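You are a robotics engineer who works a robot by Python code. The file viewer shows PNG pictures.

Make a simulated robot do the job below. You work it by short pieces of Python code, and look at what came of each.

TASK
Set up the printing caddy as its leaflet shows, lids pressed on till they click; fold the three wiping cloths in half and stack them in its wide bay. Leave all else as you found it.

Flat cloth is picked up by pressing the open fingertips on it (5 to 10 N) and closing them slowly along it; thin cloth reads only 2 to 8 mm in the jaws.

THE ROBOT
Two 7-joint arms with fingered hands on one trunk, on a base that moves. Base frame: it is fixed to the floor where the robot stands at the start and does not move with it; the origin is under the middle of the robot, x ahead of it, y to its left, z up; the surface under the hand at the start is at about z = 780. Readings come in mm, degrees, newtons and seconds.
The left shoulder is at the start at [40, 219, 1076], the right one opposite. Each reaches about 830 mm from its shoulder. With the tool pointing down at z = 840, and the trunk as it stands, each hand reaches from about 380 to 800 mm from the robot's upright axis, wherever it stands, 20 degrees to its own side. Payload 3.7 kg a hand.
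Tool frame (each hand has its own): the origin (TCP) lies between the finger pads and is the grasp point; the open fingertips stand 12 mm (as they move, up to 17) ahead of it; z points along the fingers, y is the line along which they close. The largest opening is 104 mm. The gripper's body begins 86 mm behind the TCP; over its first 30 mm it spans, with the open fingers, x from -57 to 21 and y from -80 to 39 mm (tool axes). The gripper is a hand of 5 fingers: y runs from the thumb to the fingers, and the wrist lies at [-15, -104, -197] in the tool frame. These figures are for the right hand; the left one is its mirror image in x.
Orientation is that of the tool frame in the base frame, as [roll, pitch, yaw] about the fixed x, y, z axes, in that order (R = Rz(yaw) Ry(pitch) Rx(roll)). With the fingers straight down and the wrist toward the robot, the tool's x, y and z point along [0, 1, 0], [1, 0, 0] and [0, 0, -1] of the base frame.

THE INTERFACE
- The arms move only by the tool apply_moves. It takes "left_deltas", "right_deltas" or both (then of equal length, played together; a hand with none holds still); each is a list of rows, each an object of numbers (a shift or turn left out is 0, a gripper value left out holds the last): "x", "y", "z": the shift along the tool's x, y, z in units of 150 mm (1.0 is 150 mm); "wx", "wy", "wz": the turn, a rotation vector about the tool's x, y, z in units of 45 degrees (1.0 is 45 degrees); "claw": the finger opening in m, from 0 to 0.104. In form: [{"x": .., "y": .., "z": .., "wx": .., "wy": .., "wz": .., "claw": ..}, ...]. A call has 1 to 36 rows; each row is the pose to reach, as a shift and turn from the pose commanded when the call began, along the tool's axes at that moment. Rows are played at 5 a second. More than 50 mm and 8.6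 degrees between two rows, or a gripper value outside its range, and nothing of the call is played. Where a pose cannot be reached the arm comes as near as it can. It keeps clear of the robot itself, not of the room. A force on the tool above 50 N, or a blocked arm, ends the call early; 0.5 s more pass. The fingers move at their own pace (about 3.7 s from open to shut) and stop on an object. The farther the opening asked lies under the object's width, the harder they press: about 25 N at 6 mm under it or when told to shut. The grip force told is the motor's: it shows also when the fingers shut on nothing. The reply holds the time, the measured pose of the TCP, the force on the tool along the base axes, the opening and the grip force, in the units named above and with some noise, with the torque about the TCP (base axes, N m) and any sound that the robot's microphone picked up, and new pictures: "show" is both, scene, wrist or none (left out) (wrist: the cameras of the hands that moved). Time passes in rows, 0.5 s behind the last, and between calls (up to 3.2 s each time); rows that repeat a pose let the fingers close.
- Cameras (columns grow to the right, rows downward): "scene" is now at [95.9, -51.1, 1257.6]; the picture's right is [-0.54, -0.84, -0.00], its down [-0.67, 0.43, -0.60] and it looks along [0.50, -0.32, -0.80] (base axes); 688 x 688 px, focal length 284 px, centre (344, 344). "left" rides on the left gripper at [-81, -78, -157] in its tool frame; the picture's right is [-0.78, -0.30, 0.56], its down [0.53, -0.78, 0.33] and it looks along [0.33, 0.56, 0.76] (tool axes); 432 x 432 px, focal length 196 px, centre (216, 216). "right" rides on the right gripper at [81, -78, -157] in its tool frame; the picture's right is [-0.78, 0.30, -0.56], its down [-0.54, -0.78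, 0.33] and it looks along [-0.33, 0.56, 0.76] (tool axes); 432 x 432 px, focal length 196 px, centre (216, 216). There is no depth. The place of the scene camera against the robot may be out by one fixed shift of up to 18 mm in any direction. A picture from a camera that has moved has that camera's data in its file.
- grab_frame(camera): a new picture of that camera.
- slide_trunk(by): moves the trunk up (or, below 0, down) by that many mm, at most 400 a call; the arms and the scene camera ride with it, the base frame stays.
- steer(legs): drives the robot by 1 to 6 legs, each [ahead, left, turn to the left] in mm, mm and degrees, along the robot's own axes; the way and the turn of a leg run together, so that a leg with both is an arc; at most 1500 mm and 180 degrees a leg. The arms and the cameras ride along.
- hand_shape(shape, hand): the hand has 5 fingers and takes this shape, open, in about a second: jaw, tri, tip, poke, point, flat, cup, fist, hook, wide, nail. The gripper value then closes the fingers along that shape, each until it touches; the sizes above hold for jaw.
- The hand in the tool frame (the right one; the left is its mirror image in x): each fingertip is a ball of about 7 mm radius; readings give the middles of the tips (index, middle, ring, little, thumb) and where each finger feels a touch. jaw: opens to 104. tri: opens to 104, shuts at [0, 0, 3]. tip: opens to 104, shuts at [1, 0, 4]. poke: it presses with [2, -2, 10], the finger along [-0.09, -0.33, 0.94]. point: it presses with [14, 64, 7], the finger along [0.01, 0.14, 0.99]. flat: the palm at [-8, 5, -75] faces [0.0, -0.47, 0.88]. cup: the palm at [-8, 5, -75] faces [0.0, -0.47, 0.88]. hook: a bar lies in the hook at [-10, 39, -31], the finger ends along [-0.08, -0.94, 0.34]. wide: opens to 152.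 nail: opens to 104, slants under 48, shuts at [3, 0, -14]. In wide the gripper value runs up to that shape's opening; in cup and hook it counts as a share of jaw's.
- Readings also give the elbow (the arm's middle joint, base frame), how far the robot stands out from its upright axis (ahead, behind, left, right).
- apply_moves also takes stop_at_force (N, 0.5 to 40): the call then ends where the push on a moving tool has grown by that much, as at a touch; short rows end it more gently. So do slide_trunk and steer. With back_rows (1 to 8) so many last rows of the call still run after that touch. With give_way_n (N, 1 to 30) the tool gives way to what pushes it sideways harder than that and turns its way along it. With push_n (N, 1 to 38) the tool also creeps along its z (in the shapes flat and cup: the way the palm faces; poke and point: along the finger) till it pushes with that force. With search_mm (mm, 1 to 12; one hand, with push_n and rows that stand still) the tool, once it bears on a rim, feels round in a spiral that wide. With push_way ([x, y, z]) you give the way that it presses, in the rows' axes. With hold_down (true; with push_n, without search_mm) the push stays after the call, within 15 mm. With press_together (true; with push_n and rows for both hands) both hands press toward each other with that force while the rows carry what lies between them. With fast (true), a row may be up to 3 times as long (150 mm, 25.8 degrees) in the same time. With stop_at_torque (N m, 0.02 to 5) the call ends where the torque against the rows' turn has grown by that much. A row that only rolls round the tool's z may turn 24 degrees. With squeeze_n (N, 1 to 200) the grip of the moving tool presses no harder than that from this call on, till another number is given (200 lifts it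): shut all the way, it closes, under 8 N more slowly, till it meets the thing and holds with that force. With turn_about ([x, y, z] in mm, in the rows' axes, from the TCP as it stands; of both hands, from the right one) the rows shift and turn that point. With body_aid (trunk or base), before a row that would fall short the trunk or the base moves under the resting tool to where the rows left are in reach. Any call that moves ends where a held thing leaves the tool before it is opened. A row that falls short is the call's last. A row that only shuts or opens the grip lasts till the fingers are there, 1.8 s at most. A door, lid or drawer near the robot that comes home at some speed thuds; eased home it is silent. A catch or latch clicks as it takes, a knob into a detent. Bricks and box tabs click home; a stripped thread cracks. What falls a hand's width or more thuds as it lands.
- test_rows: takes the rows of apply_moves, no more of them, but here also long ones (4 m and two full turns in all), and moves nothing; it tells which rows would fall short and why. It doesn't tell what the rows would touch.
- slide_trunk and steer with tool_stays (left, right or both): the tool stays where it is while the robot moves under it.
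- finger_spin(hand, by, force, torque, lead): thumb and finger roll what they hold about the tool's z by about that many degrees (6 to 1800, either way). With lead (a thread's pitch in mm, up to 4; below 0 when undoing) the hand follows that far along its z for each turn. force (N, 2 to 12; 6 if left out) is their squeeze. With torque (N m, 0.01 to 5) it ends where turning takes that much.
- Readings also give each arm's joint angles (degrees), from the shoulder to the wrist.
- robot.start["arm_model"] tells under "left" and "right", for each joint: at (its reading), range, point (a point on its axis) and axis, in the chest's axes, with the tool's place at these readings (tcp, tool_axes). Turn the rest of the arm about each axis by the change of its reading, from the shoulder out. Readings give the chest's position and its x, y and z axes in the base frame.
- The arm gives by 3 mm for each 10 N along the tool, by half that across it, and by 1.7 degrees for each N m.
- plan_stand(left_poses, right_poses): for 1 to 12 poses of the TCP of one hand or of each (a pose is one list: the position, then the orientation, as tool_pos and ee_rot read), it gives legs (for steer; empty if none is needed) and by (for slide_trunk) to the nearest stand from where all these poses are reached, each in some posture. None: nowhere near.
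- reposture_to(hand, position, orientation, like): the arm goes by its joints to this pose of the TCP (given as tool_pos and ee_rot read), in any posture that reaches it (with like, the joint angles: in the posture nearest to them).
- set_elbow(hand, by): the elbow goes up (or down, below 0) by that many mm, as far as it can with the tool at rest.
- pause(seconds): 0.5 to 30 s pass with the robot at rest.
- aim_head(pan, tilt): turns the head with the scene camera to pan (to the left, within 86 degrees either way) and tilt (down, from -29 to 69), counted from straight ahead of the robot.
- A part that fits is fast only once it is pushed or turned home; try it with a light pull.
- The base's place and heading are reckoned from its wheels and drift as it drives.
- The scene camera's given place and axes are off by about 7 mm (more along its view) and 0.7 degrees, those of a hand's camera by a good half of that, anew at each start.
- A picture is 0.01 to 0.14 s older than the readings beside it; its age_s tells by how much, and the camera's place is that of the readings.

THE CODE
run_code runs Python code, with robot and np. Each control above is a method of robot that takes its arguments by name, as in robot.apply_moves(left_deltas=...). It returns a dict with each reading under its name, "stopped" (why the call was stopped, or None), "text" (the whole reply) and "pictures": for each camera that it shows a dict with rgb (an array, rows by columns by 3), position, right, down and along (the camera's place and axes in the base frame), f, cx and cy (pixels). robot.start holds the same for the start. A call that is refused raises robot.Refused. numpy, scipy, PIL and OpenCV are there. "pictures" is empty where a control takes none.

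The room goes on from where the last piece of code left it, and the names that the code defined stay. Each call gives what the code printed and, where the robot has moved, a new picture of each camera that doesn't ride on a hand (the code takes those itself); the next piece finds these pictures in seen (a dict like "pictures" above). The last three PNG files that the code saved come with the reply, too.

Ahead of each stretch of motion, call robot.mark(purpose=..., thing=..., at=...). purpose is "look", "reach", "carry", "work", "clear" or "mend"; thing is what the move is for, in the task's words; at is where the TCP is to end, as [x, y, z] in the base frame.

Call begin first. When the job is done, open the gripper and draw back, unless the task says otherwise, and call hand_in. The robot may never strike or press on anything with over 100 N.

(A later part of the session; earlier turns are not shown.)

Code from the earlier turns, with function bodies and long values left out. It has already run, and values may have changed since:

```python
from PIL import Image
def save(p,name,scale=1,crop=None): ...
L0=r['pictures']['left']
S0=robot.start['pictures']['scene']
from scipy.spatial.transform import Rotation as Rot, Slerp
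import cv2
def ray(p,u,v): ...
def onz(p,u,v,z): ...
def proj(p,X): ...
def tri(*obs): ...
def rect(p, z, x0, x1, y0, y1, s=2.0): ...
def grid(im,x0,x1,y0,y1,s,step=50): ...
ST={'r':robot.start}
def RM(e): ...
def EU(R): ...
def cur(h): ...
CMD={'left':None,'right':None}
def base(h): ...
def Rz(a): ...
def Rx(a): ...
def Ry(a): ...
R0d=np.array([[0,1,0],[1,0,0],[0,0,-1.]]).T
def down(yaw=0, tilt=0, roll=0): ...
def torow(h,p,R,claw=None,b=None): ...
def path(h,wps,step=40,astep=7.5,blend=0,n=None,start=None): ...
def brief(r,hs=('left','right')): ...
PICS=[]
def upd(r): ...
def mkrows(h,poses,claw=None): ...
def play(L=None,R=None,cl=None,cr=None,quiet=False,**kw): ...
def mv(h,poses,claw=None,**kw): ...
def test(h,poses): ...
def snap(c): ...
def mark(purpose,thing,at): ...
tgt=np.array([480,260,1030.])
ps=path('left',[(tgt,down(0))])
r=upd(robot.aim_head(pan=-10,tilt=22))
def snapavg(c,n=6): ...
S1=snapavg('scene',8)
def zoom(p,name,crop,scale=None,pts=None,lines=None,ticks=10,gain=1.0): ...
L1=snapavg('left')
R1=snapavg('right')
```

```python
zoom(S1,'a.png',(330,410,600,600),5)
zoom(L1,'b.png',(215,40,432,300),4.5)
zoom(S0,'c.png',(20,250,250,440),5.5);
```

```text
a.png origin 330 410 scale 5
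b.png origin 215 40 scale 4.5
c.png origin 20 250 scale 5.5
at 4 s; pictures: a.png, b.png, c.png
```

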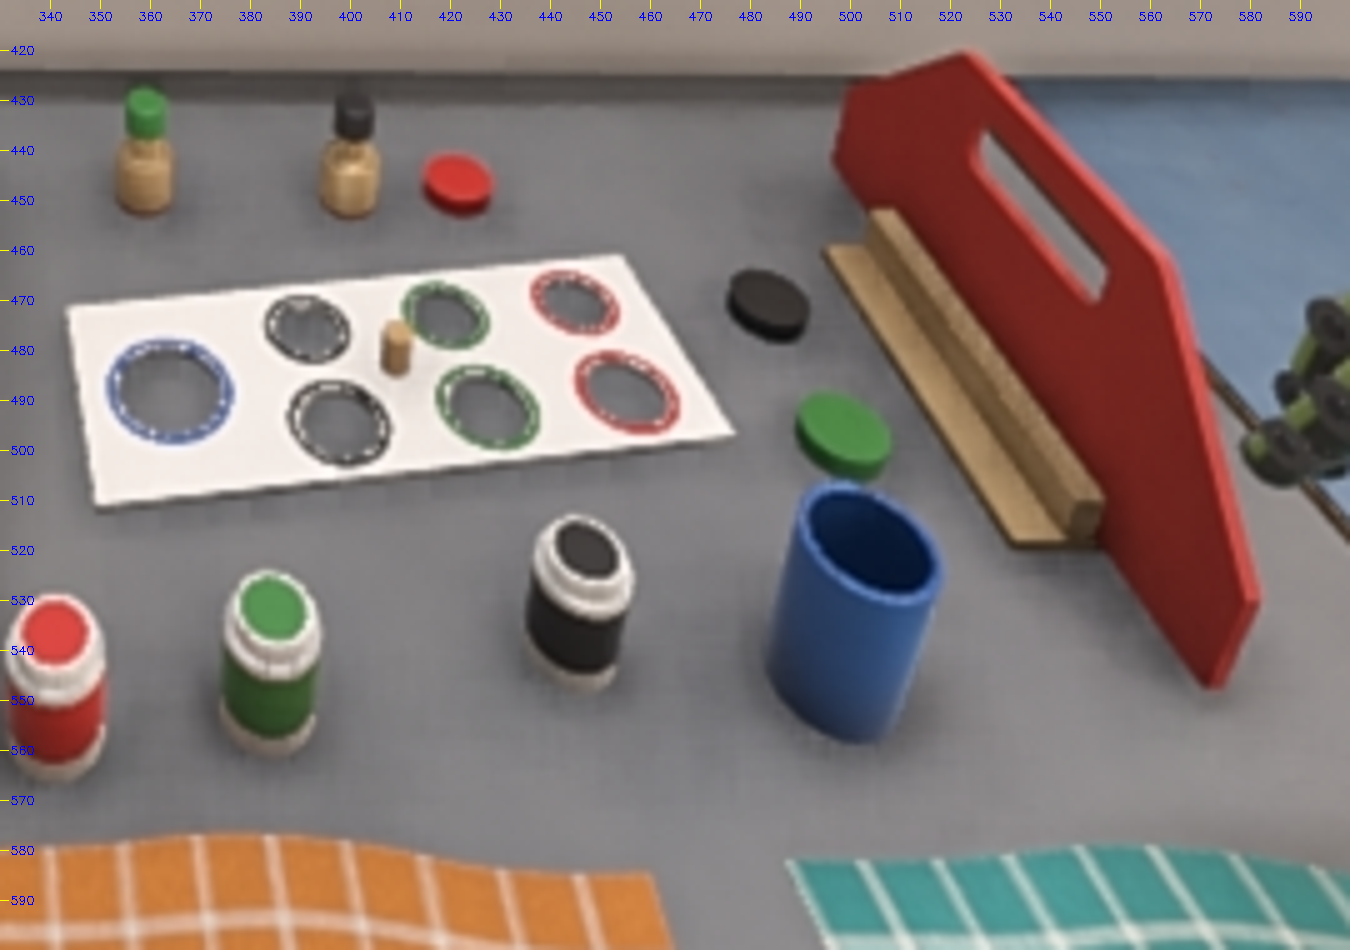

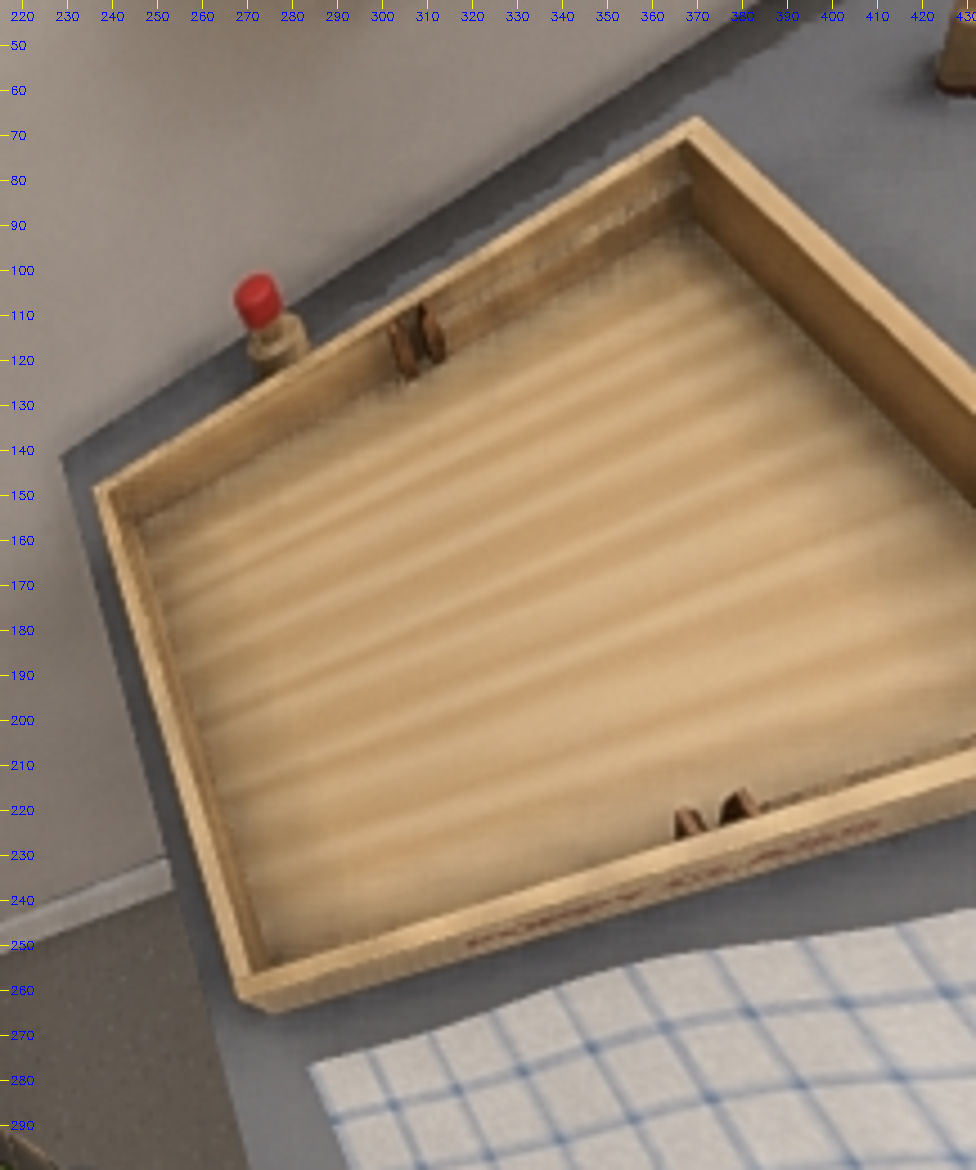

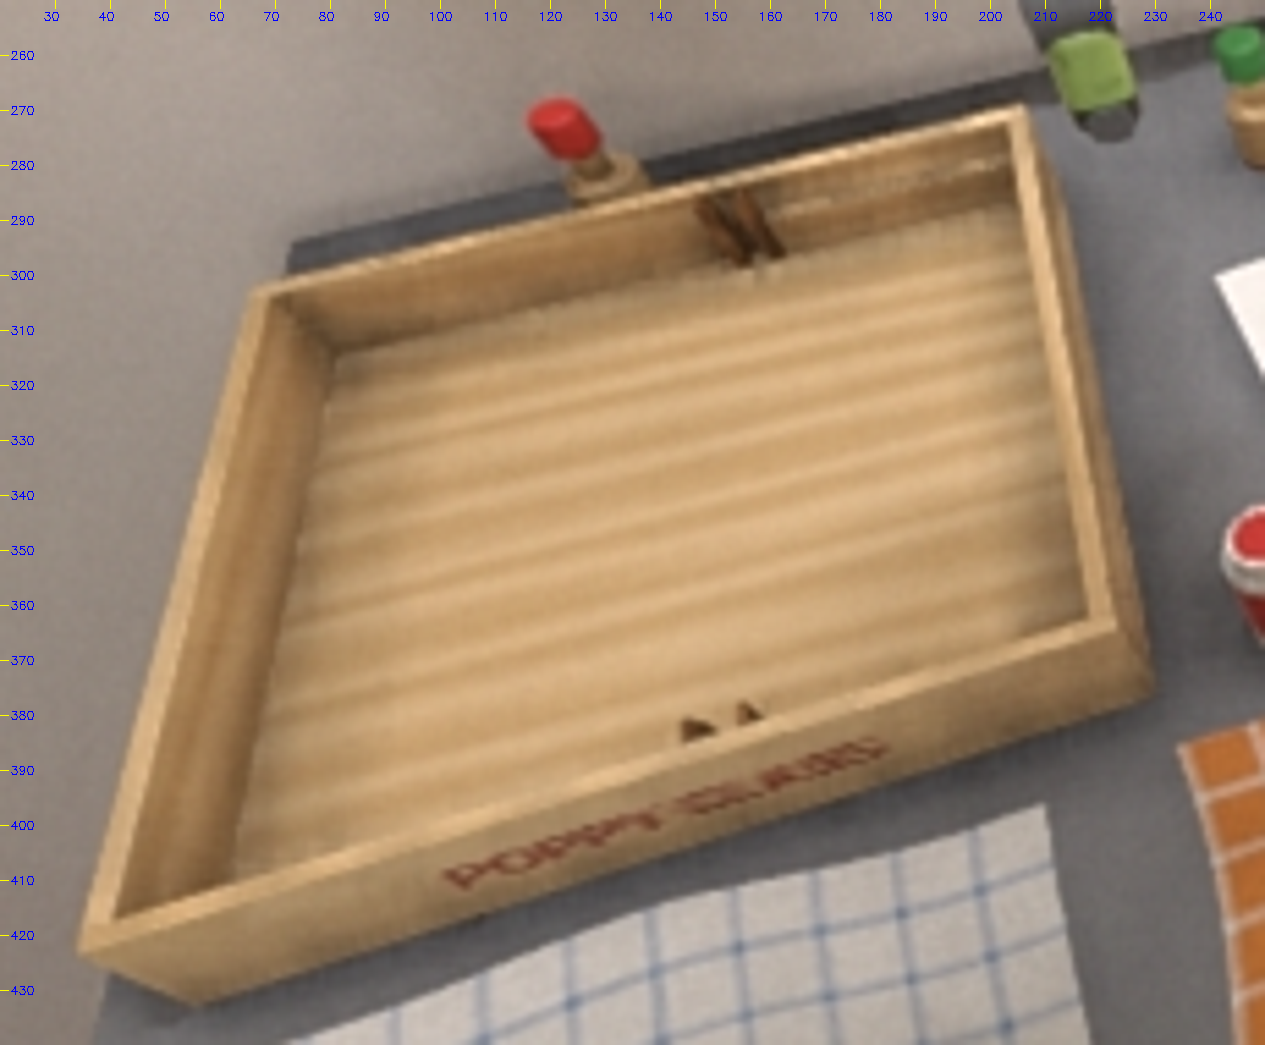

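```python
zoom(S1,'a.png',(125,405,335,600),6)
zoom(S0,'b.png',(350,190,470,320),8)
zoom(L0,'c.png',(20,0,400,200),3.5);
```

```text
a.png origin 125 405 scale 6
b.png origin 350 190 scale 8
c.png origin 20 0 scale 3.5
at 4 s; pictures: a.png, b.png, c.png
```

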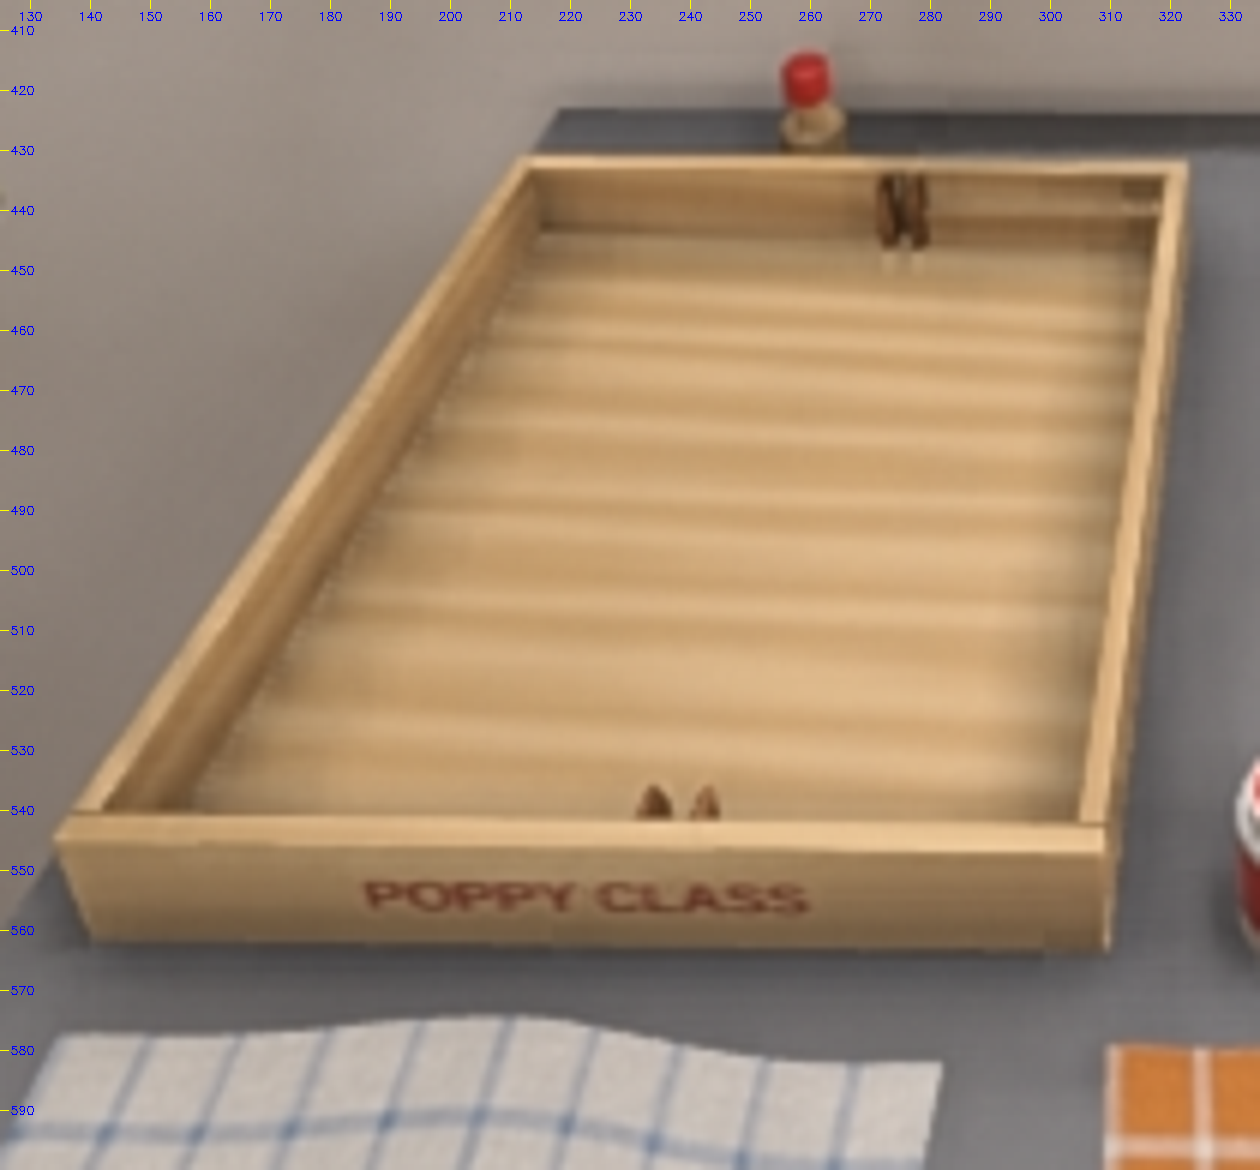

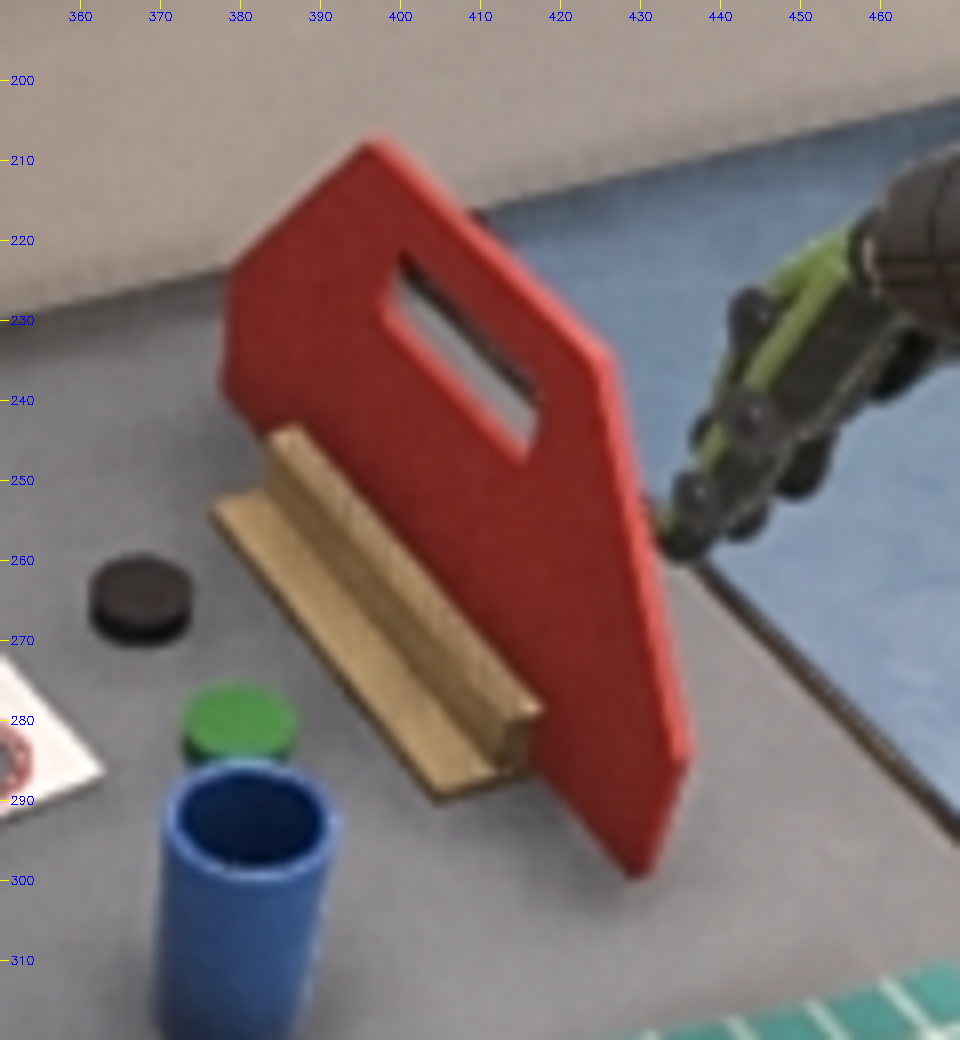

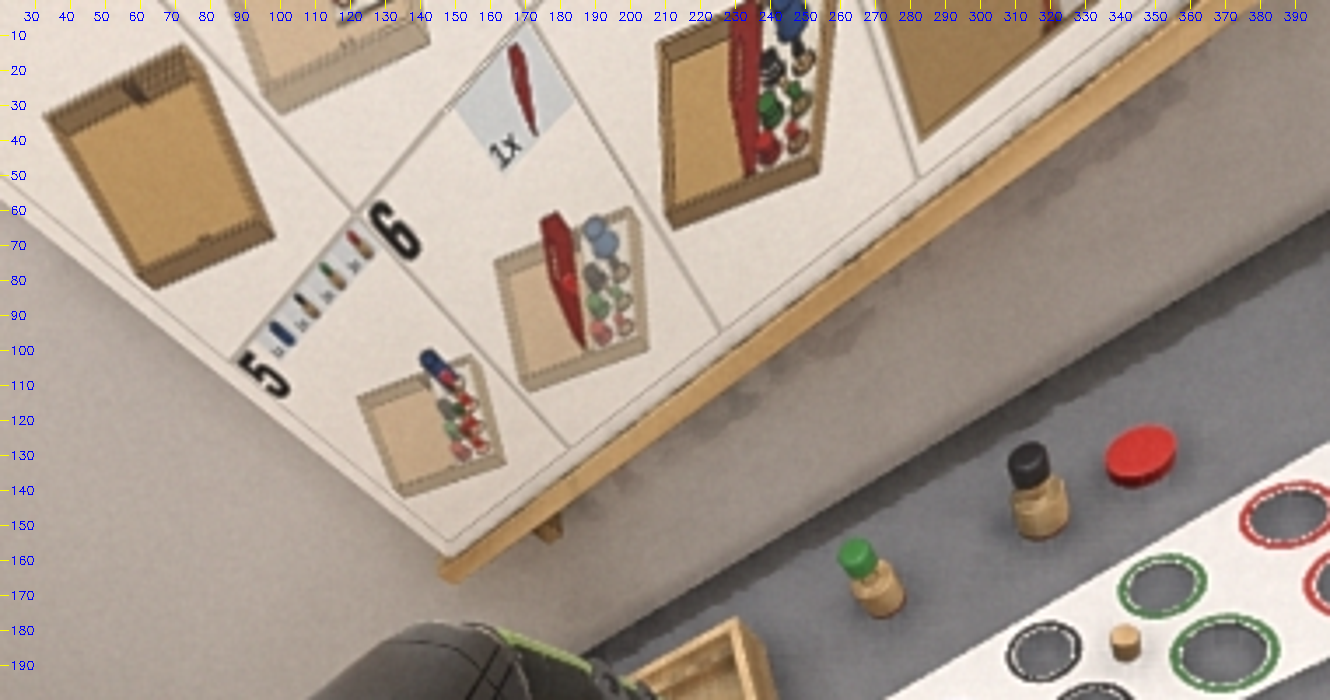

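```python
from scipy.optimize import least_squares
IM={'S0':S0,'S1':S1,'L0':L0,'L1':L1,'R1':R1}
S0['cam']='scene';L0['cam']='left'
OBS=[]
def add(im,ox,oy,s,d,sig=0.35):
    for k,(a,b_) in d.items(): OBS.append((im,k,ox+a/s,oy+b_/s,sig))
add('S0',230,230,6,dict(pFL=(65,422),pNL=(154,596),pFR=(677,202),pNR=(799,338),hB=(207,468),hk=(349.5,366),hg=(498,311),hr=(631,262),hK=(400,443),hG=(553,385),hR=(691,330),
   knob=(445,336),jR=(120,702),jG=(347,611),jK=(652,467),cup=(907,373),lR=(492,168),lK=(826,201),lG=(900,299),sG=(93,163),oFR=(745,709),tFL=(853,661)))
add('L0',215,110,5,dict(pFL=(255,469),pNL=(357,663),pFR=(923,80),hB=(390,516),hk=(516.5,381),hg=(686,287),hr=(869,185),hK=(588,477),hG=(775,383),hR=(979,279),
   knob=(632,359),jR=(354,876),jG=(578,790),jK=(994,594),lR=(655,95),sG=(246,241),sK=(493,104),oFL=(293,1015),TFR=(77,330),TNRb=(266,945)))
add('R1',0,0,4,dict(pFL=(416,220),pNL=(261,287),pFR=(826,587),pNR=(755,690),hB=(418.5,315.5),hk=(570,401),hg=(673,491),hr=(762,569),hK=(514,442.5),hG=(626,537),hR=(723,618.5),
   knob=(610,439),jG=(213,357),jK=(516,572),cup=(686,725),lR=(786,468),lK=(872,678),lG=(817,744),oFR=(369,736),tFL=(470,808),TFR=(476,28)))
add('S1',330,410,5,dict(pFL=(66,307),pNL=(97,505),pFR=(622,254),pNR=(736,434),hB=(170.5,391.5),hk=(308,329),hg=(445.5,315),hr=(575,302),hK=(340,423),hG=(488,407),hR=(627,392),
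   knob=(397,328),jR=(56,632),jG=(273,608),jK=(587,549),cup=(870,542),lR=(458,178),lK=(769,298),lG=(845,428),sG=(147,99),oFR=(652,874),tFL=(785,860)))
add('L1',215,40,4.5,dict(TFR=(697,115),TFL=(92,488),TNL=(238,999),wFL=(308,1066),tabFL=(59,457),sR=(255,292)))
add('S0',20,250,5.5,dict(TFR=(1024,103),TFL=(251,290),TNL=(77,950),TNR=(1118,633),TNRb=(1155,692),TNLb=(197,1007),wFR=(1046,803),oFL=(1177,747),tabFL=(291,242),sR=(555,112)))
add('S1',125,405,6,dict(TFR=(1188,161),TFL=(520,155),TNL=(53,840),TNR=(1107,853),TNRb=(1110,950),TNLb=(93,939),wFR=(942,1063),wFL=(62,1034),oFL=(1106,1045),tabFL=(560,108),sR=(806,63)))
add('S0',350,190,8,dict(dFar=(375,142),dNear=(603,357),dNs=(682,755),dNb=(638,878)),0.6)
add('S1',330,410,5,dict(dFar=(968,53),dNear=(1166,262),dNs=(1252,598),dNb=(1214,688)),0.6)
add('R1',0,0,4,dict(dFar=(1124,648),dNb=(830,973)),0.7)
GROUPS={'plate':(['pFL','pNL','pFR','pNR','hB','hk','hg','hr','hK','hG','hR'],0.3),'rim':(['TFR','TFL','TNL','TNR'],0.3),'tab':(['TNRb','TNLb','tabFL','oFR','oFL','tFL','wFL','wFR'],1.2),
 'jar':(['jR','jG','jK'],0.3),'lid':(['lR','lG','lK'],0.3),'st':(['sR','sG','sK'],0.5)}
CAL={'scene':np.zeros(6),'left':np.zeros(6),'right':np.zeros(6),'shift':np.zeros(3)}
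def corr(p,cal=None,extra=None):
    cal=cal or CAL
    c=cal[p['cam']]; A=np.stack([p['right'],p['down'],p['along']],1)
    U,_,Vt=np.linalg.svd(A); A=U@Vt
    pos=np.array(p['position'])+A@c[:3]; A=A@Rot.from_rotvec(c[3:],degrees=True).as_matrix()
    if p['cam']=='scene': pos=pos+cal['shift']
    if extra is not None: pos=pos+extra[:3]; A=Rot.from_rotvec(extra[3:],degrees=True).as_matrix()@A
    q=dict(p); q.update(position=pos,right=A[:,0],down=A[:,1],along=A[:,2]); return q
def BA(prior=None,verbose=True):
    global CAL,PT,EX,GZ
    ims=sorted({o[0] for o in OBS}); names=sorted({o[1] for o in OBS}); gs=list(GROUPS)
    X0=[]
    for n in names:
        ob=[(corr(IM[o[0]]),o[2],o[3]) for o in OBS if o[1]==n]
        X0.append(tri(*ob)[0] if len(ob)>1 else onz(*ob[0],780))
    X0=np.array(X0)
    x0=np.r_[CAL['scene'],CAL['left'],CAL['right'],CAL['shift'],np.zeros(6*len(ims)),[np.mean([X0[names.index(n),2] for n in GROUPS[g][0] if n in names]) for g in gs],X0.ravel()]
    by={i:[o for o in OBS if o[0]==i] for i in ims}
    idx={i:np.array([names.index(o[1]) for o in by[i]]) for i in ims}; uv={i:np.array([o[2:4] for o in by[i]]) for i in ims}; sg={i:np.array([o[4] for o in by[i]]) for i in ims}
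    def un(x):
        cal={'scene':x[:6],'left':x[6:12],'right':x[12:18],'shift':x[18:21]}; k=21+6*len(ims)
        return cal,x[21:k].reshape(-1,6),x[k:k+len(gs)],x[k+len(gs):].reshape(-1,3)
    def f(x):
        cal,ex,gz,X=un(x); r=[]
        for j,i in enumerate(ims):
            r.append(((proj(corr(IM[i],cal,ex[j]),X[idx[i]])-uv[i])/sg[i][:,None]).ravel())
        r+= [cal['scene']/[4,4,6,.5,.5,.5],cal['left']/[2.5,2.5,3.5,.3,.3,.3],cal['right']/[2.5,2.5,3.5,.3,.3,.3],cal['shift']/8]
        for j,i in enumerate(ims): r.append(ex[j]/([.7,.7,.7,.08,.08,.08] if IM[i]['cam']=='scene' else [1.5,1.5,1.5,.2,.2,.2]))
        for j,g in enumerate(gs): r.append(np.array([(X[names.index(n),2]-gz[j])/GROUPS[g][1] for n in GROUPS[g][0] if n in names]))
        if prior: r.append(prior(dict(zip(names,X)),dict(zip(gs,gz))))
        return np.concatenate(r)
    s=least_squares(f,x0,loss='soft_l1',f_scale=2,x_scale='jac')
    CAL,ex,gz,X=un(s.x); PT=dict(zip(names,X)); EX=dict(zip(ims,ex)); GZ=dict(zip(gs,gz))
    if verbose:
        with np.printoptions(precision=2):
            print(CAL); print({k:round(v,1) for k,v in GZ.items()})
            for i in ims:
                e=proj(corr(IM[i],CAL,EX[i]),X[idx[i]])-uv[i]; print(i,'rms',np.sqrt((e**2).mean()).round(2),EX[i],[(o[1],ee) for o,ee in zip(by[i],e) if np.abs(ee).max()>0.9])
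def C(i): return corr(IM[i],CAL,EX.get(i))
BA()
for k,v in PT.items(): print(k,v)
```

```text
{'scene': array([ 1.03, -2.61, -3.47,  0.45, -0.32,  0.07]), 'left': array([ 1.44, -0.8 ,  5.57, -0.01,  0.  ,  0.04]), 'right': array([-0.5 , -0.56, -5.92, -0.06, -0.14, -0.68]), 'shift': array([-4.97, -8.2 ,  5.84])}
{'plate': np.float64(784.8), 'rim': np.float64(826.8), 'tab': np.float64(780.9), 'jar': np.float64(833.7), 'lid': np.float64(789.4), 'st': np.float64(845.9)}
L0 rms 0.14 [ 0.48 -0.37 -0.69  0.02 -0.01  0.03] []
L1 rms 0.17 [ 0.05  0.1  -0.12 -0.01  0.02 -0.04] []
R1 rms 0.16 [-0.36  0.54  0.61 -0.07  0.13  0.17] []
S0 rms 0.2 [ 0.06 -0.07 -0.02  0.05 -0.04  0.02] []
S1 rms 0.18 [-0.09  0.01  0.06 -0.04  0.   -0.04] []
TFL [807.  217.7 826.8]
TFR [752.4 -78.3 826.9]
TNL [511.7 271.7 826.8]
TNLb [513.  273.3 780.8]
TNR [455.6 -24.3 826.8]
TNRb [459.3 -23.2 780.6]
cup [ 428.1 -366.   854.8]
dFar [ 601.6 -537.1  913.4]
dNb [ 398.4 -497.6  788.7]
dNear [ 469.4 -508.3  918.8]
dNs [ 398.4 -498.   835.7]
hB [ 592.6 -154.1  784.9]
hG [ 559.8 -292.3  784.8]
hK [ 563.6 -224.1  784.9]
hR [ 556.5 -357.7  784.8]
hg [ 612.4 -295.3  784.8]
hk [ 615.9 -226.8  784.8]
hr [ 609.  -360.5  784.8]
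jG [ 455.5 -157.2  833.7]
jK [ 456.9 -276.9  833.7]
jR [460.4 -80.3 833.7]
knob [ 587.7 -259.1  806.9]
lG [ 519.5 -438.6  789.5]
lK [ 591.2 -451.5  789.4]
lR [ 695.1 -338.2  789.4]
oFL [433.3 -21.6 781.3]
oFR [ 382.7 -267.6  781.1]
pFL [ 649.1 -116.   784.7]
pFR [ 634.2 -398.9  784.8]
pNL [ 542.7 -111.2  784.7]
pNR [ 528.  -393.1  784.8]
sG [ 716.4 -170.5  846. ]
sK [ 696.4 -276.6  845.9]
sR [827.3  92.6 845.9]
tFL [ 379.4 -314.   779.9]
tabFL [906.  230.2 780.8]
wFL [486.5 269.  781.4]
wFR [437.2  23.9 780.8]
at 4 s; pictures: none, as the robot has not moved
```

```python
def rectf(p,O,ang,z,u0,u1,v0,v1,s=4.0,step=10,gain=1.0,lab=True):
    H=int((u1-u0)*s);W=int((v1-v0)*s)
    us=u1-(np.arange(H)+.5)/s; vs=v1-(np.arange(W)+.5)/s
    eu=Rz(ang)[:,0]; ev=Rz(ang)[:,1]
    X=np.array([O[0],O[1],z])+us[:,None,None]*eu+vs[None,:,None]*ev
    uv=proj(p,X).astype(np.float32)
    im=cv2.remap(p['rgb'],uv[...,0]-0.5,uv[...,1]-0.5,cv2.INTER_CUBIC)
    im[((X-p['position'])@p['along'])<=0]=0
    im=np.clip(im*float(gain),0,255).astype(np.uint8)
    if lab:
        for u in np.arange(np.ceil(u0/step)*step,u1,step):
            r=int((u1-u)*s); cv2.line(im,(0,r),(8,r),(255,255,0),1); cv2.putText(im,str(int(u)),(10,r+4),0,0.35,(0,0,255),1)
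        for v in np.arange(np.ceil(v0/step)*step,v1,step):
            c=int((v1-v)*s); cv2.line(im,(c,0),(c,8),(255,255,0),1); cv2.putText(im,str(int(v)),(c-10,20),0,0.35,(0,0,255),1)
    return im
TO=np.mean([PT[k] for k in('TFL','TFR','TNL','TNR')],0); 
d=(PT['TFL']-PT['TNL'])+(PT['TFR']-PT['TNR']); e=(PT['TFL']-PT['TFR'])+(PT['TNL']-PT['TNR'])
TA=(np.degrees(np.arctan2(d[1],d[0]))+np.degrees(np.arctan2(e[1],e[0]))-90)/2
print(TO,TA)
def T(u,v,z): return np.array([TO[0],TO[1],0])+Rz(TA)@np.array([u,v,z],float)
def Ti(X): return Rz(-TA)@(np.asarray(X,float)-np.array([TO[0],TO[1],0]))
for k in ('TFL','TFR','TNL','TNR','sR','sG','sK','dFar','dNear','dNb','dNs'): print(k,Ti(PT[k]))
ims=[rectf(C(i),TO,TA,826.8,-165,165,-165,165,2.0,20) for i in('S0','S1','L0','L1')]
Image.fromarray(np.vstack([np.hstack(ims[:2]),np.hstack(ims[2:])])).save('a.png')
# far wall as vertical plane
def rectp(p,O,ea,eb,a0,a1,b0,b1,s=4,step=10,gain=1.0):
    H=int((b1-b0)*s);W=int((a1-a0)*s)
    bs=b1-(np.arange(H)+.5)/s; as_=a0+(np.arange(W)+.5)/s
    X=np.asarray(O,float)+bs[:,None,None]*np.asarray(eb,float)+as_[None,:,None]*np.asarray(ea,float)
    uv=proj(p,X).astype(np.float32)
    im=cv2.remap(p['rgb'],uv[...,0]-0.5,uv[...,1]-0.5,cv2.INTER_CUBIC); im=np.clip(im*float(gain),0,255).astype(np.uint8)
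    for u in np.arange(np.ceil(b0/step)*step,b1,step):
        r=int((b1-u)*s); cv2.line(im,(0,r),(8,r),(255,255,0),1); cv2.putText(im,str(int(u)),(10,r+4),0,0.35,(0,0,255),1)
    for v in np.arange(np.ceil(a0/step)*step,a1,step):
        c=int((v-a0)*s); cv2.line(im,(c,0),(c,8),(255,255,0),1); cv2.putText(im,str(int(v)),(c-10,20),0,0.35,(0,0,255),1)
    return im
ims=[rectp(C(i),T(142.5,0,0),-Rz(TA)[:,1],[0,0,1],-20,160,765,840,5) for i in('S0','S1','L1')]
Image.fromarray(np.vstack(ims)).save('b.png')
PO=np.mean([PT[k] for k in('pFL','pFR','pNL','pNR')],0); d=(PT['pFL']-PT['pFR'])+(PT['pNL']-PT['pNR']); PA=np.degrees(np.arctan2(d[1],d[0]))
print(PO,PA)
for k in GROUPS['plate'][0]+['knob']: print(k,Rz(-PA)@(PT[k]-PO))
ims=[rectf(C(i),PO,PA,784.8,-150,150,-60,60,3.2,10) for i in('S1','L0','R1')]
Image.fromarray(np.hstack(ims)).save('c.png')
```

```text
[631.7  96.7 826.8] -10.46202369693151
TFL [150.4 150.9 826.8]
TFR [ 150.5 -150.2  826.9]
TNL [-149.8  150.3  826.8]
TNR [-151.2 -151.   826.8]
sR [193.1  31.5 845.9]
sG [ 131.8 -247.4  846. ]
sK [ 131.4 -355.3  845.9]
dFar [  85.4 -628.7  913.4]
dNear [ -49.8 -624.4  918.8]
dNb [-121.5 -626.8  788.7]
dNs [-121.4 -627.1  835.7]
[ 588.5 -254.8  784.8] 87.0014447964281
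pFL [141.8 -53.3  -0. ]
pNL [141.   53.3  -0. ]
pFR [-141.5  -53.2   -0. ]
pNR [-141.3   53.2    0. ]
hB [100.8   1.2   0.1]
hk [ 29.4 -25.9   0.1]
hg [-39.2 -26.    0.1]
hr [-104.5  -26.     0.1]
hK [29.4 26.4  0.1]
hG [-39.   26.7   0.1]
hR [-104.5   26.6    0.1]
knob [-4.3  0.6 22.1]
at 4 s; pictures: a.png, b.png, c.png
```

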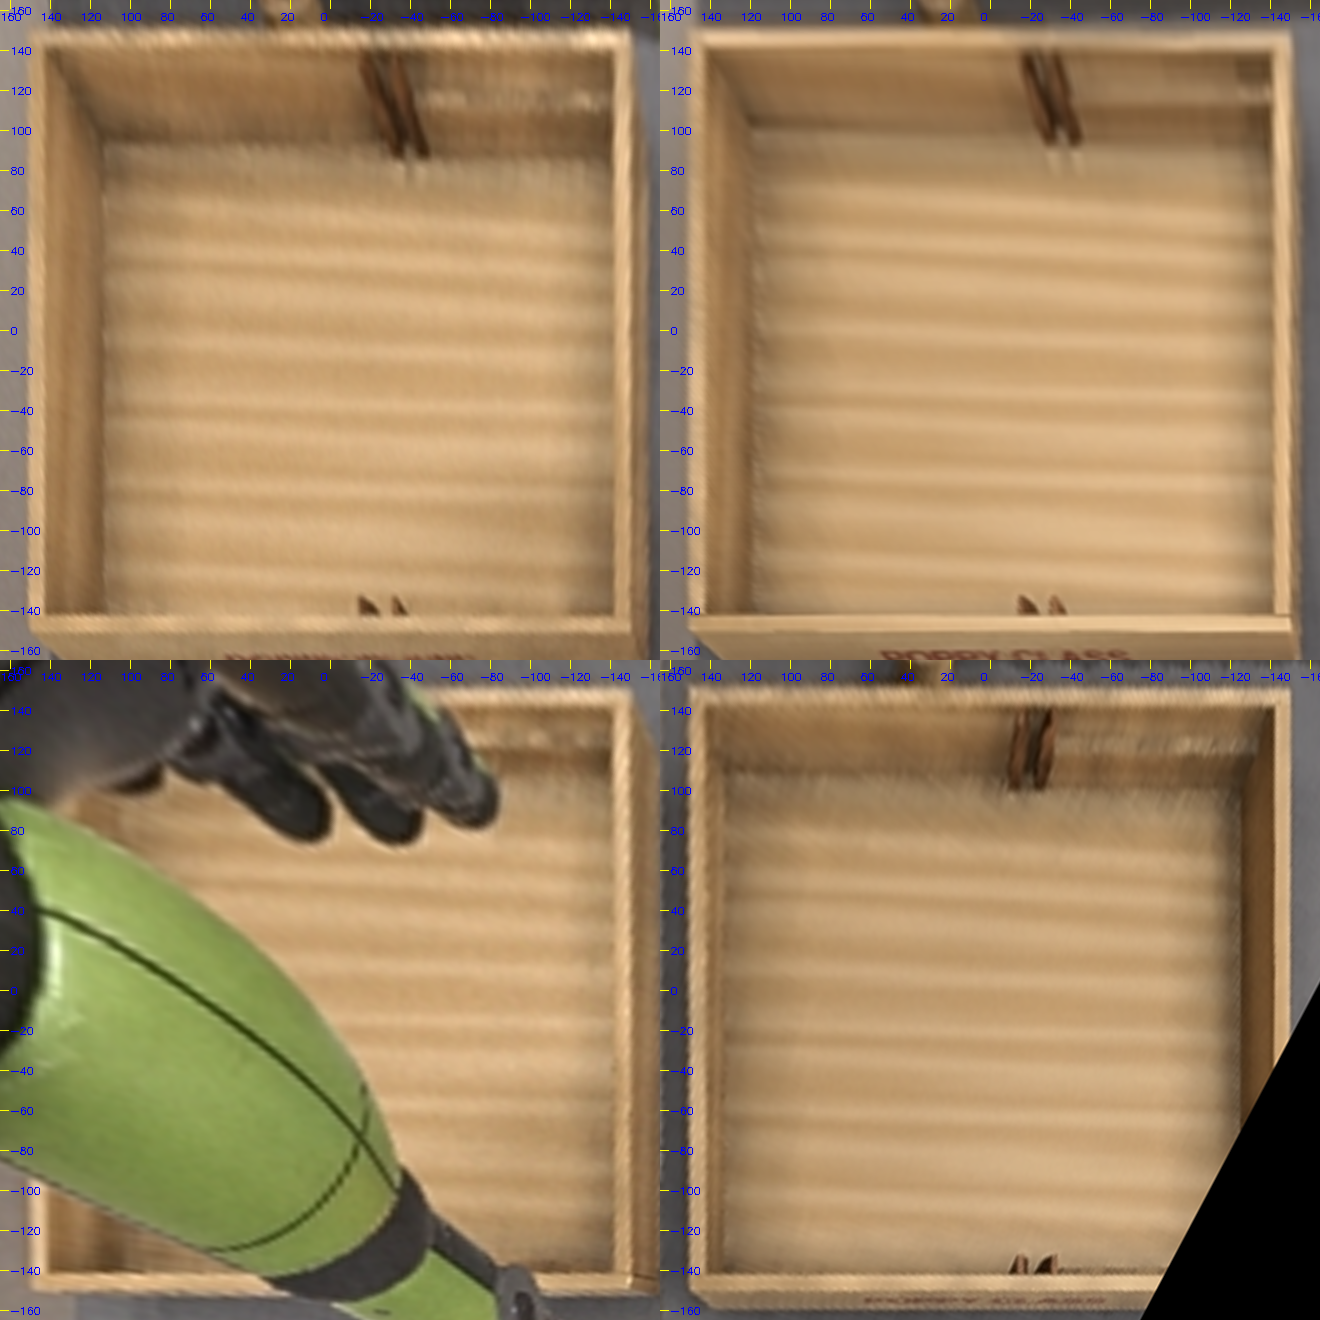

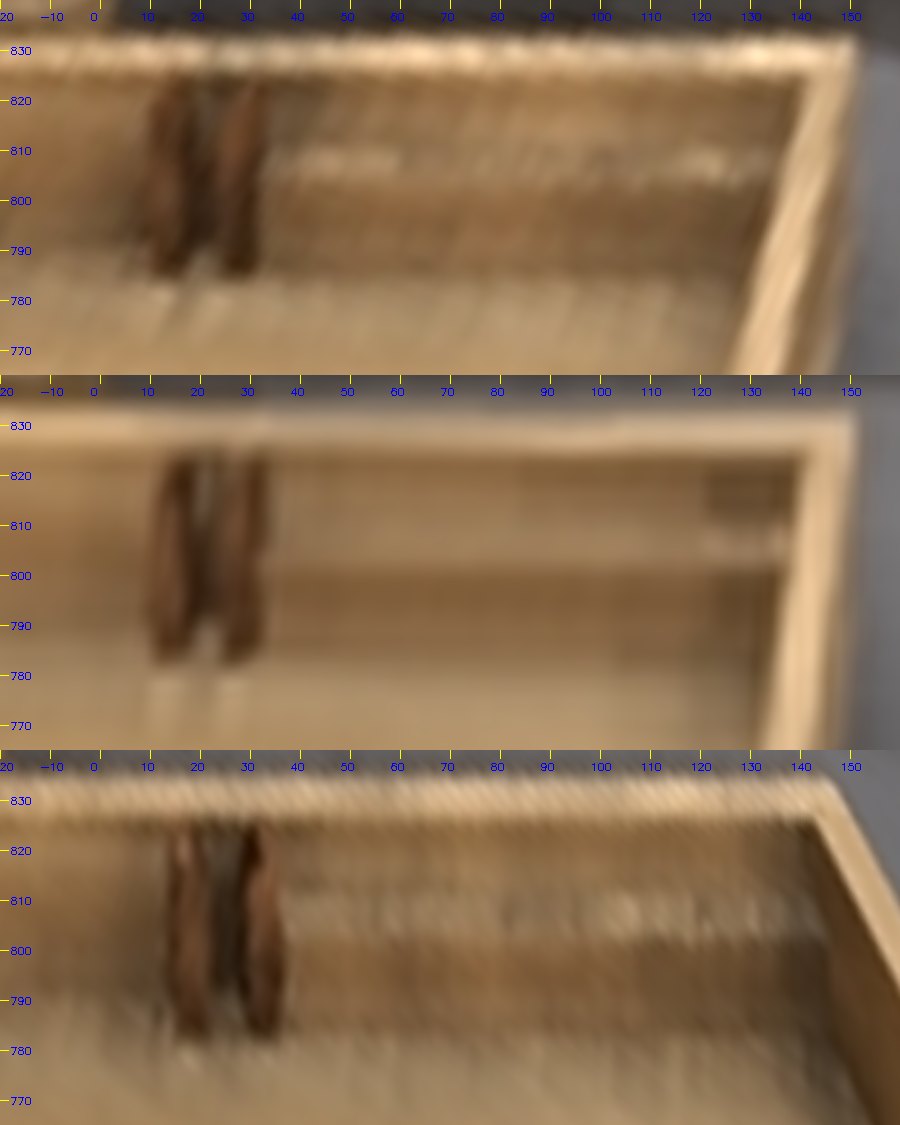

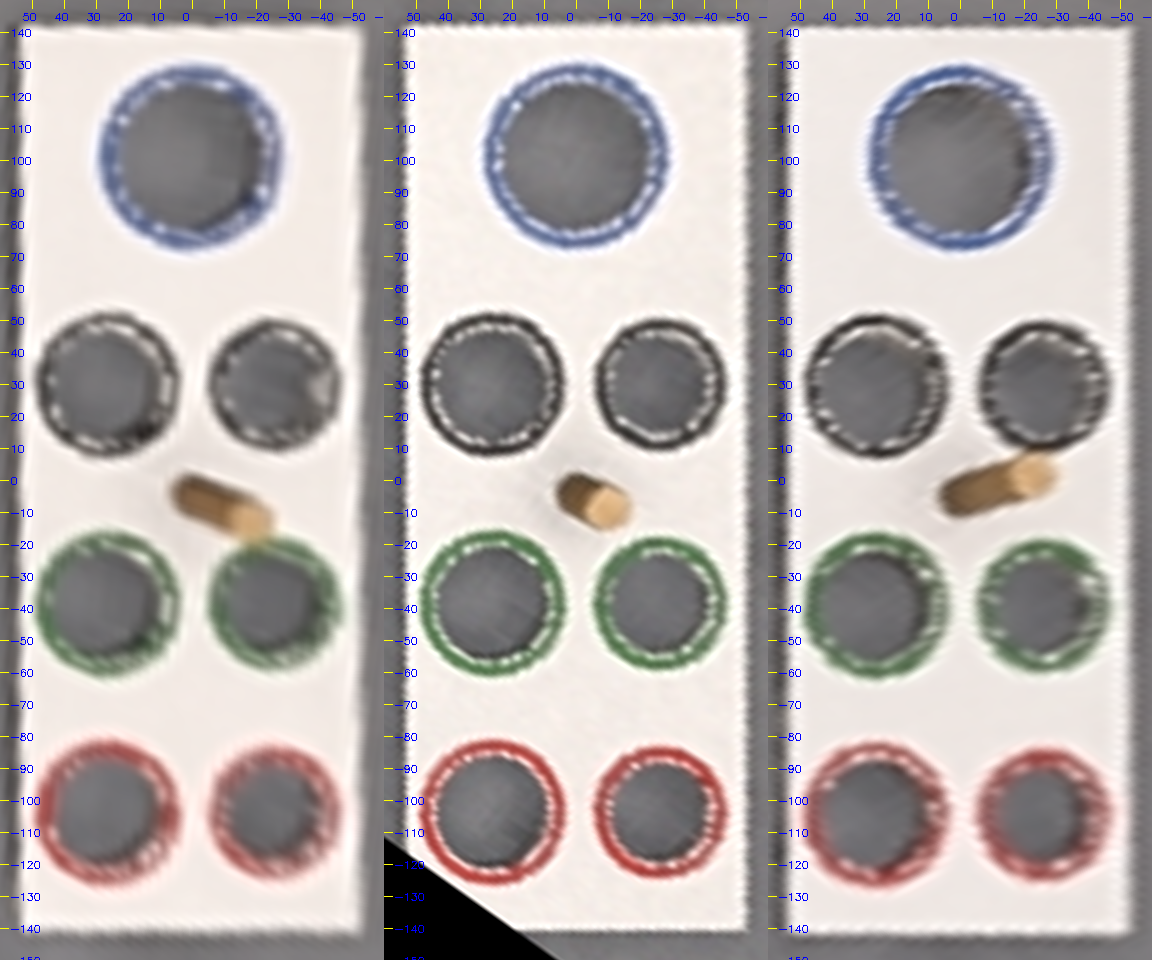

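```python
AM=robot.start['arm_model']
def chest():
    r=ST['r']; return np.array(r['chest position'],float), np.array(r['chest axes'],float).T
def FK(h,q,ch=None):
    m=AM[h]; Rm=np.eye(3); t=np.zeros(3); pts=[]
    for i in range(7):
        a=np.array(m['axis'][i]); a=a/np.linalg.norm(a); p=np.array(m['point'][i]); pts.append(Rm@p+t)
        Ri=Rot.from_rotvec(a*(q[i]-m['at'][i]),degrees=True).as_matrix()
        t=t+Rm@(p-Ri@p); Rm=Rm@Ri
    c,A=ch if ch is not None else chest()
    return c+A@(Rm@np.array(m['tcp'])+t), A@Rm@np.array(m['tool_axes']).T, c+np.array(pts)@A.T
def IK(h,p,R,q0=None,ch=None,w=0.02):
    q0=np.array(ST['r'][h+'_joint angles'] if q0 is None else q0,float); rg=np.array(AM[h]['range'])
    def f(q):
        a,B,_=FK(h,q,ch); return np.r_[a-p,4*Rot.from_matrix(R.T@B).as_rotvec(degrees=True),w*(q-q0)]
    s=least_squares(f,np.clip(q0,rg[:,0]+3,rg[:,1]-3),bounds=(rg[:,0]+2,rg[:,1]-2))
    return s.x,np.linalg.norm(s.fun[:6])
for h in('left','right'): print(FK(h,ST['r'][h+'_joint angles'])[0],ST['r'][h+'_tool_pos'])
KN=PT['knob'].copy()
for y in (60,75,90):
    a=np.array([KN[0],KN[1],802]); b=T(-4.3,-88,832)
    print('yaw',y)
    r=robot.test_rows(right_deltas=[torow('right',*x) for x in [(np.array([480,-330,930]),down(y*0.7)),(a+[0,0,70],down(y)),(a,down(y)),(a+[0,0,80],down(y)),(b+[0,0,50],down(y-97.5)),(b,down(y-97.5))]]); print(r['text'])
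    q,e=IK('right',a,down(y),[70,60,-70,80,80,-60,50]); print(q,e,FK('right',q)[2][3]); q,e=IK('right',b,down(y-97.5),q); print(q,e,FK('right',q)[2][3])
print(robot.plan_stand(left_poses=[[827,93,838,180,0,80]]))
print(Ti([0,0,0]),Ti(PT['tabFL']))
```

```text
[ 479.   262.4 1030.3] [479.5, 260.5, 1030.3]
[ 306.6 -427.   965.3] [307.2, -428.9, 963.8]
yaw 60
every row is in reach
right fingertips at the last pose, as now bent (base frame): [[661.0, -19.0, 829.0], [651.0, -34.0, 828.0], [641.0, -47.0, 832.0], [630.0, -58.0, 851.0], [564.0, 47.0, 830.0]]
[ 66.3  44.1 -61.6  66.1  96.6 -66.7 -47.6] 0.023082460158868178 [ 263.2 -425.4  989.6]
[ 76.5  -4.4 -74.8  55.9  32.6 -97.3  90.7] 0.021200661727966884 [ 346.9 -173.9 1008.7]
yaw 75
every row is in reach
right fingertips at the last pose, as now bent (base frame): [[667.0, -6.0, 829.0], [662.0, -22.0, 828.0], [655.0, -37.0, 832.0], [647.0, -50.0, 851.0], [557.0, 34.0, 830.0]]
[ 68.   38.3 -58.7  54.5  99.9 -77.7 -66.9] 0.030619138277031784 [ 284.  -400.5  989.7]
[ 69.7  -0.5 -64.7  64.9  23.9 -94.1  74.5] 0.023251696200207842 [ 339.9 -196.5  975.3]
yaw 90
every row is in reach
right fingertips at the last pose, as now bent (base frame): [[670.0, 10.0, 829.0], [668.0, -7.0, 828.0], [666.0, -24.0, 832.0], [662.0, -39.0, 851.0], [553.0, 19.0, 830.0]]
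[ 71.8  31.2 -58.2  40.1 100.3 -88.8 -85.7] 0.049375174540321184 [ 309.1 -366.8  999.8]
[ 63.4   1.4 -55.   70.7  19.6 -89.4  56.2] 0.025513954801610873 [ 328.7 -208.6  945.4]
{'stopped': None, 'text': 'legs: [[150.0, 0.0, 0.0], [0.0, 0.0, -15.0]]\nby: 0.0', 'legs': [[150.0, 0.0, 0.0], [0.0, 0.0, -15.0]], 'by': 0.0, 'pictures': {}}
[-603.7 -209.8    0. ] [245.5 181.1 780.8]
at 4 s; pictures: scene
```

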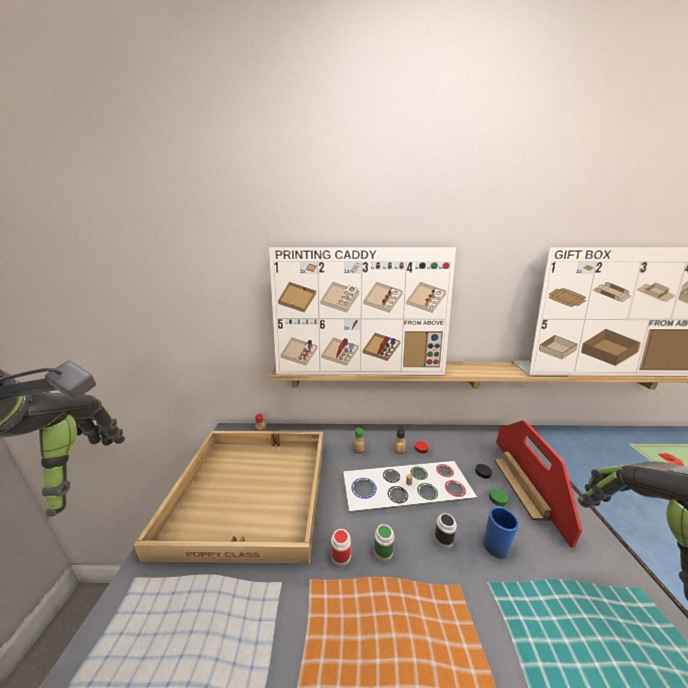

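```python
YP=75
tgt=np.array([KN[0],KN[1],850.])
mark('reach','rack plate',[KN[0],KN[1],800])
r=upd(robot.hand_shape(shape='tri',hand='right')); print(r['right_fingertips'])
ps=path('right',[(np.array([540,-290,925.]),down(YP-10)),(tgt,down(YP))],blend=40)
print(len(ps))
r=mv('right',ps,claw=36)
print(r['right_fingertips'])
R2=snapavg('right'); S2=snapavg('scene')
save(R2,'a.png',2.3); zoom(S2,'b.png',(330,380,560,560),5);
```

```text
[[7.9, 57.8, 2.9], [-9.8, 59.2, 3.9], [-24.9, -7.3, -52.3], [-36.0, -8.7, -55.3], [-0.2, -59.1, 2.1]]
12
t 7.9 stopped: None
  right [588.1, -258.8, 849.5] [-179.9, -0.1, 164.9] F [-0.2, -0.4, 0.0] M [0.04, -0.03, 0.01] w 37.1 gf 0.1 tri q [64.3, 33.6, -36.4, 57.8, 83.5, -91.1, -61.9]
  > right joints allow a turn about the tool's z of: [200.0, -30.0]
[[9.1, 24.8, 3.9], [-8.3, 25.0, 5.2], [-24.8, -6.2, -55.1], [-36.6, -6.7, -61.6], [0.5, -25.4, 3.6]]
b.png origin 330 380 scale 5
at 8 s; pictures: scene, a.png, b.png
```

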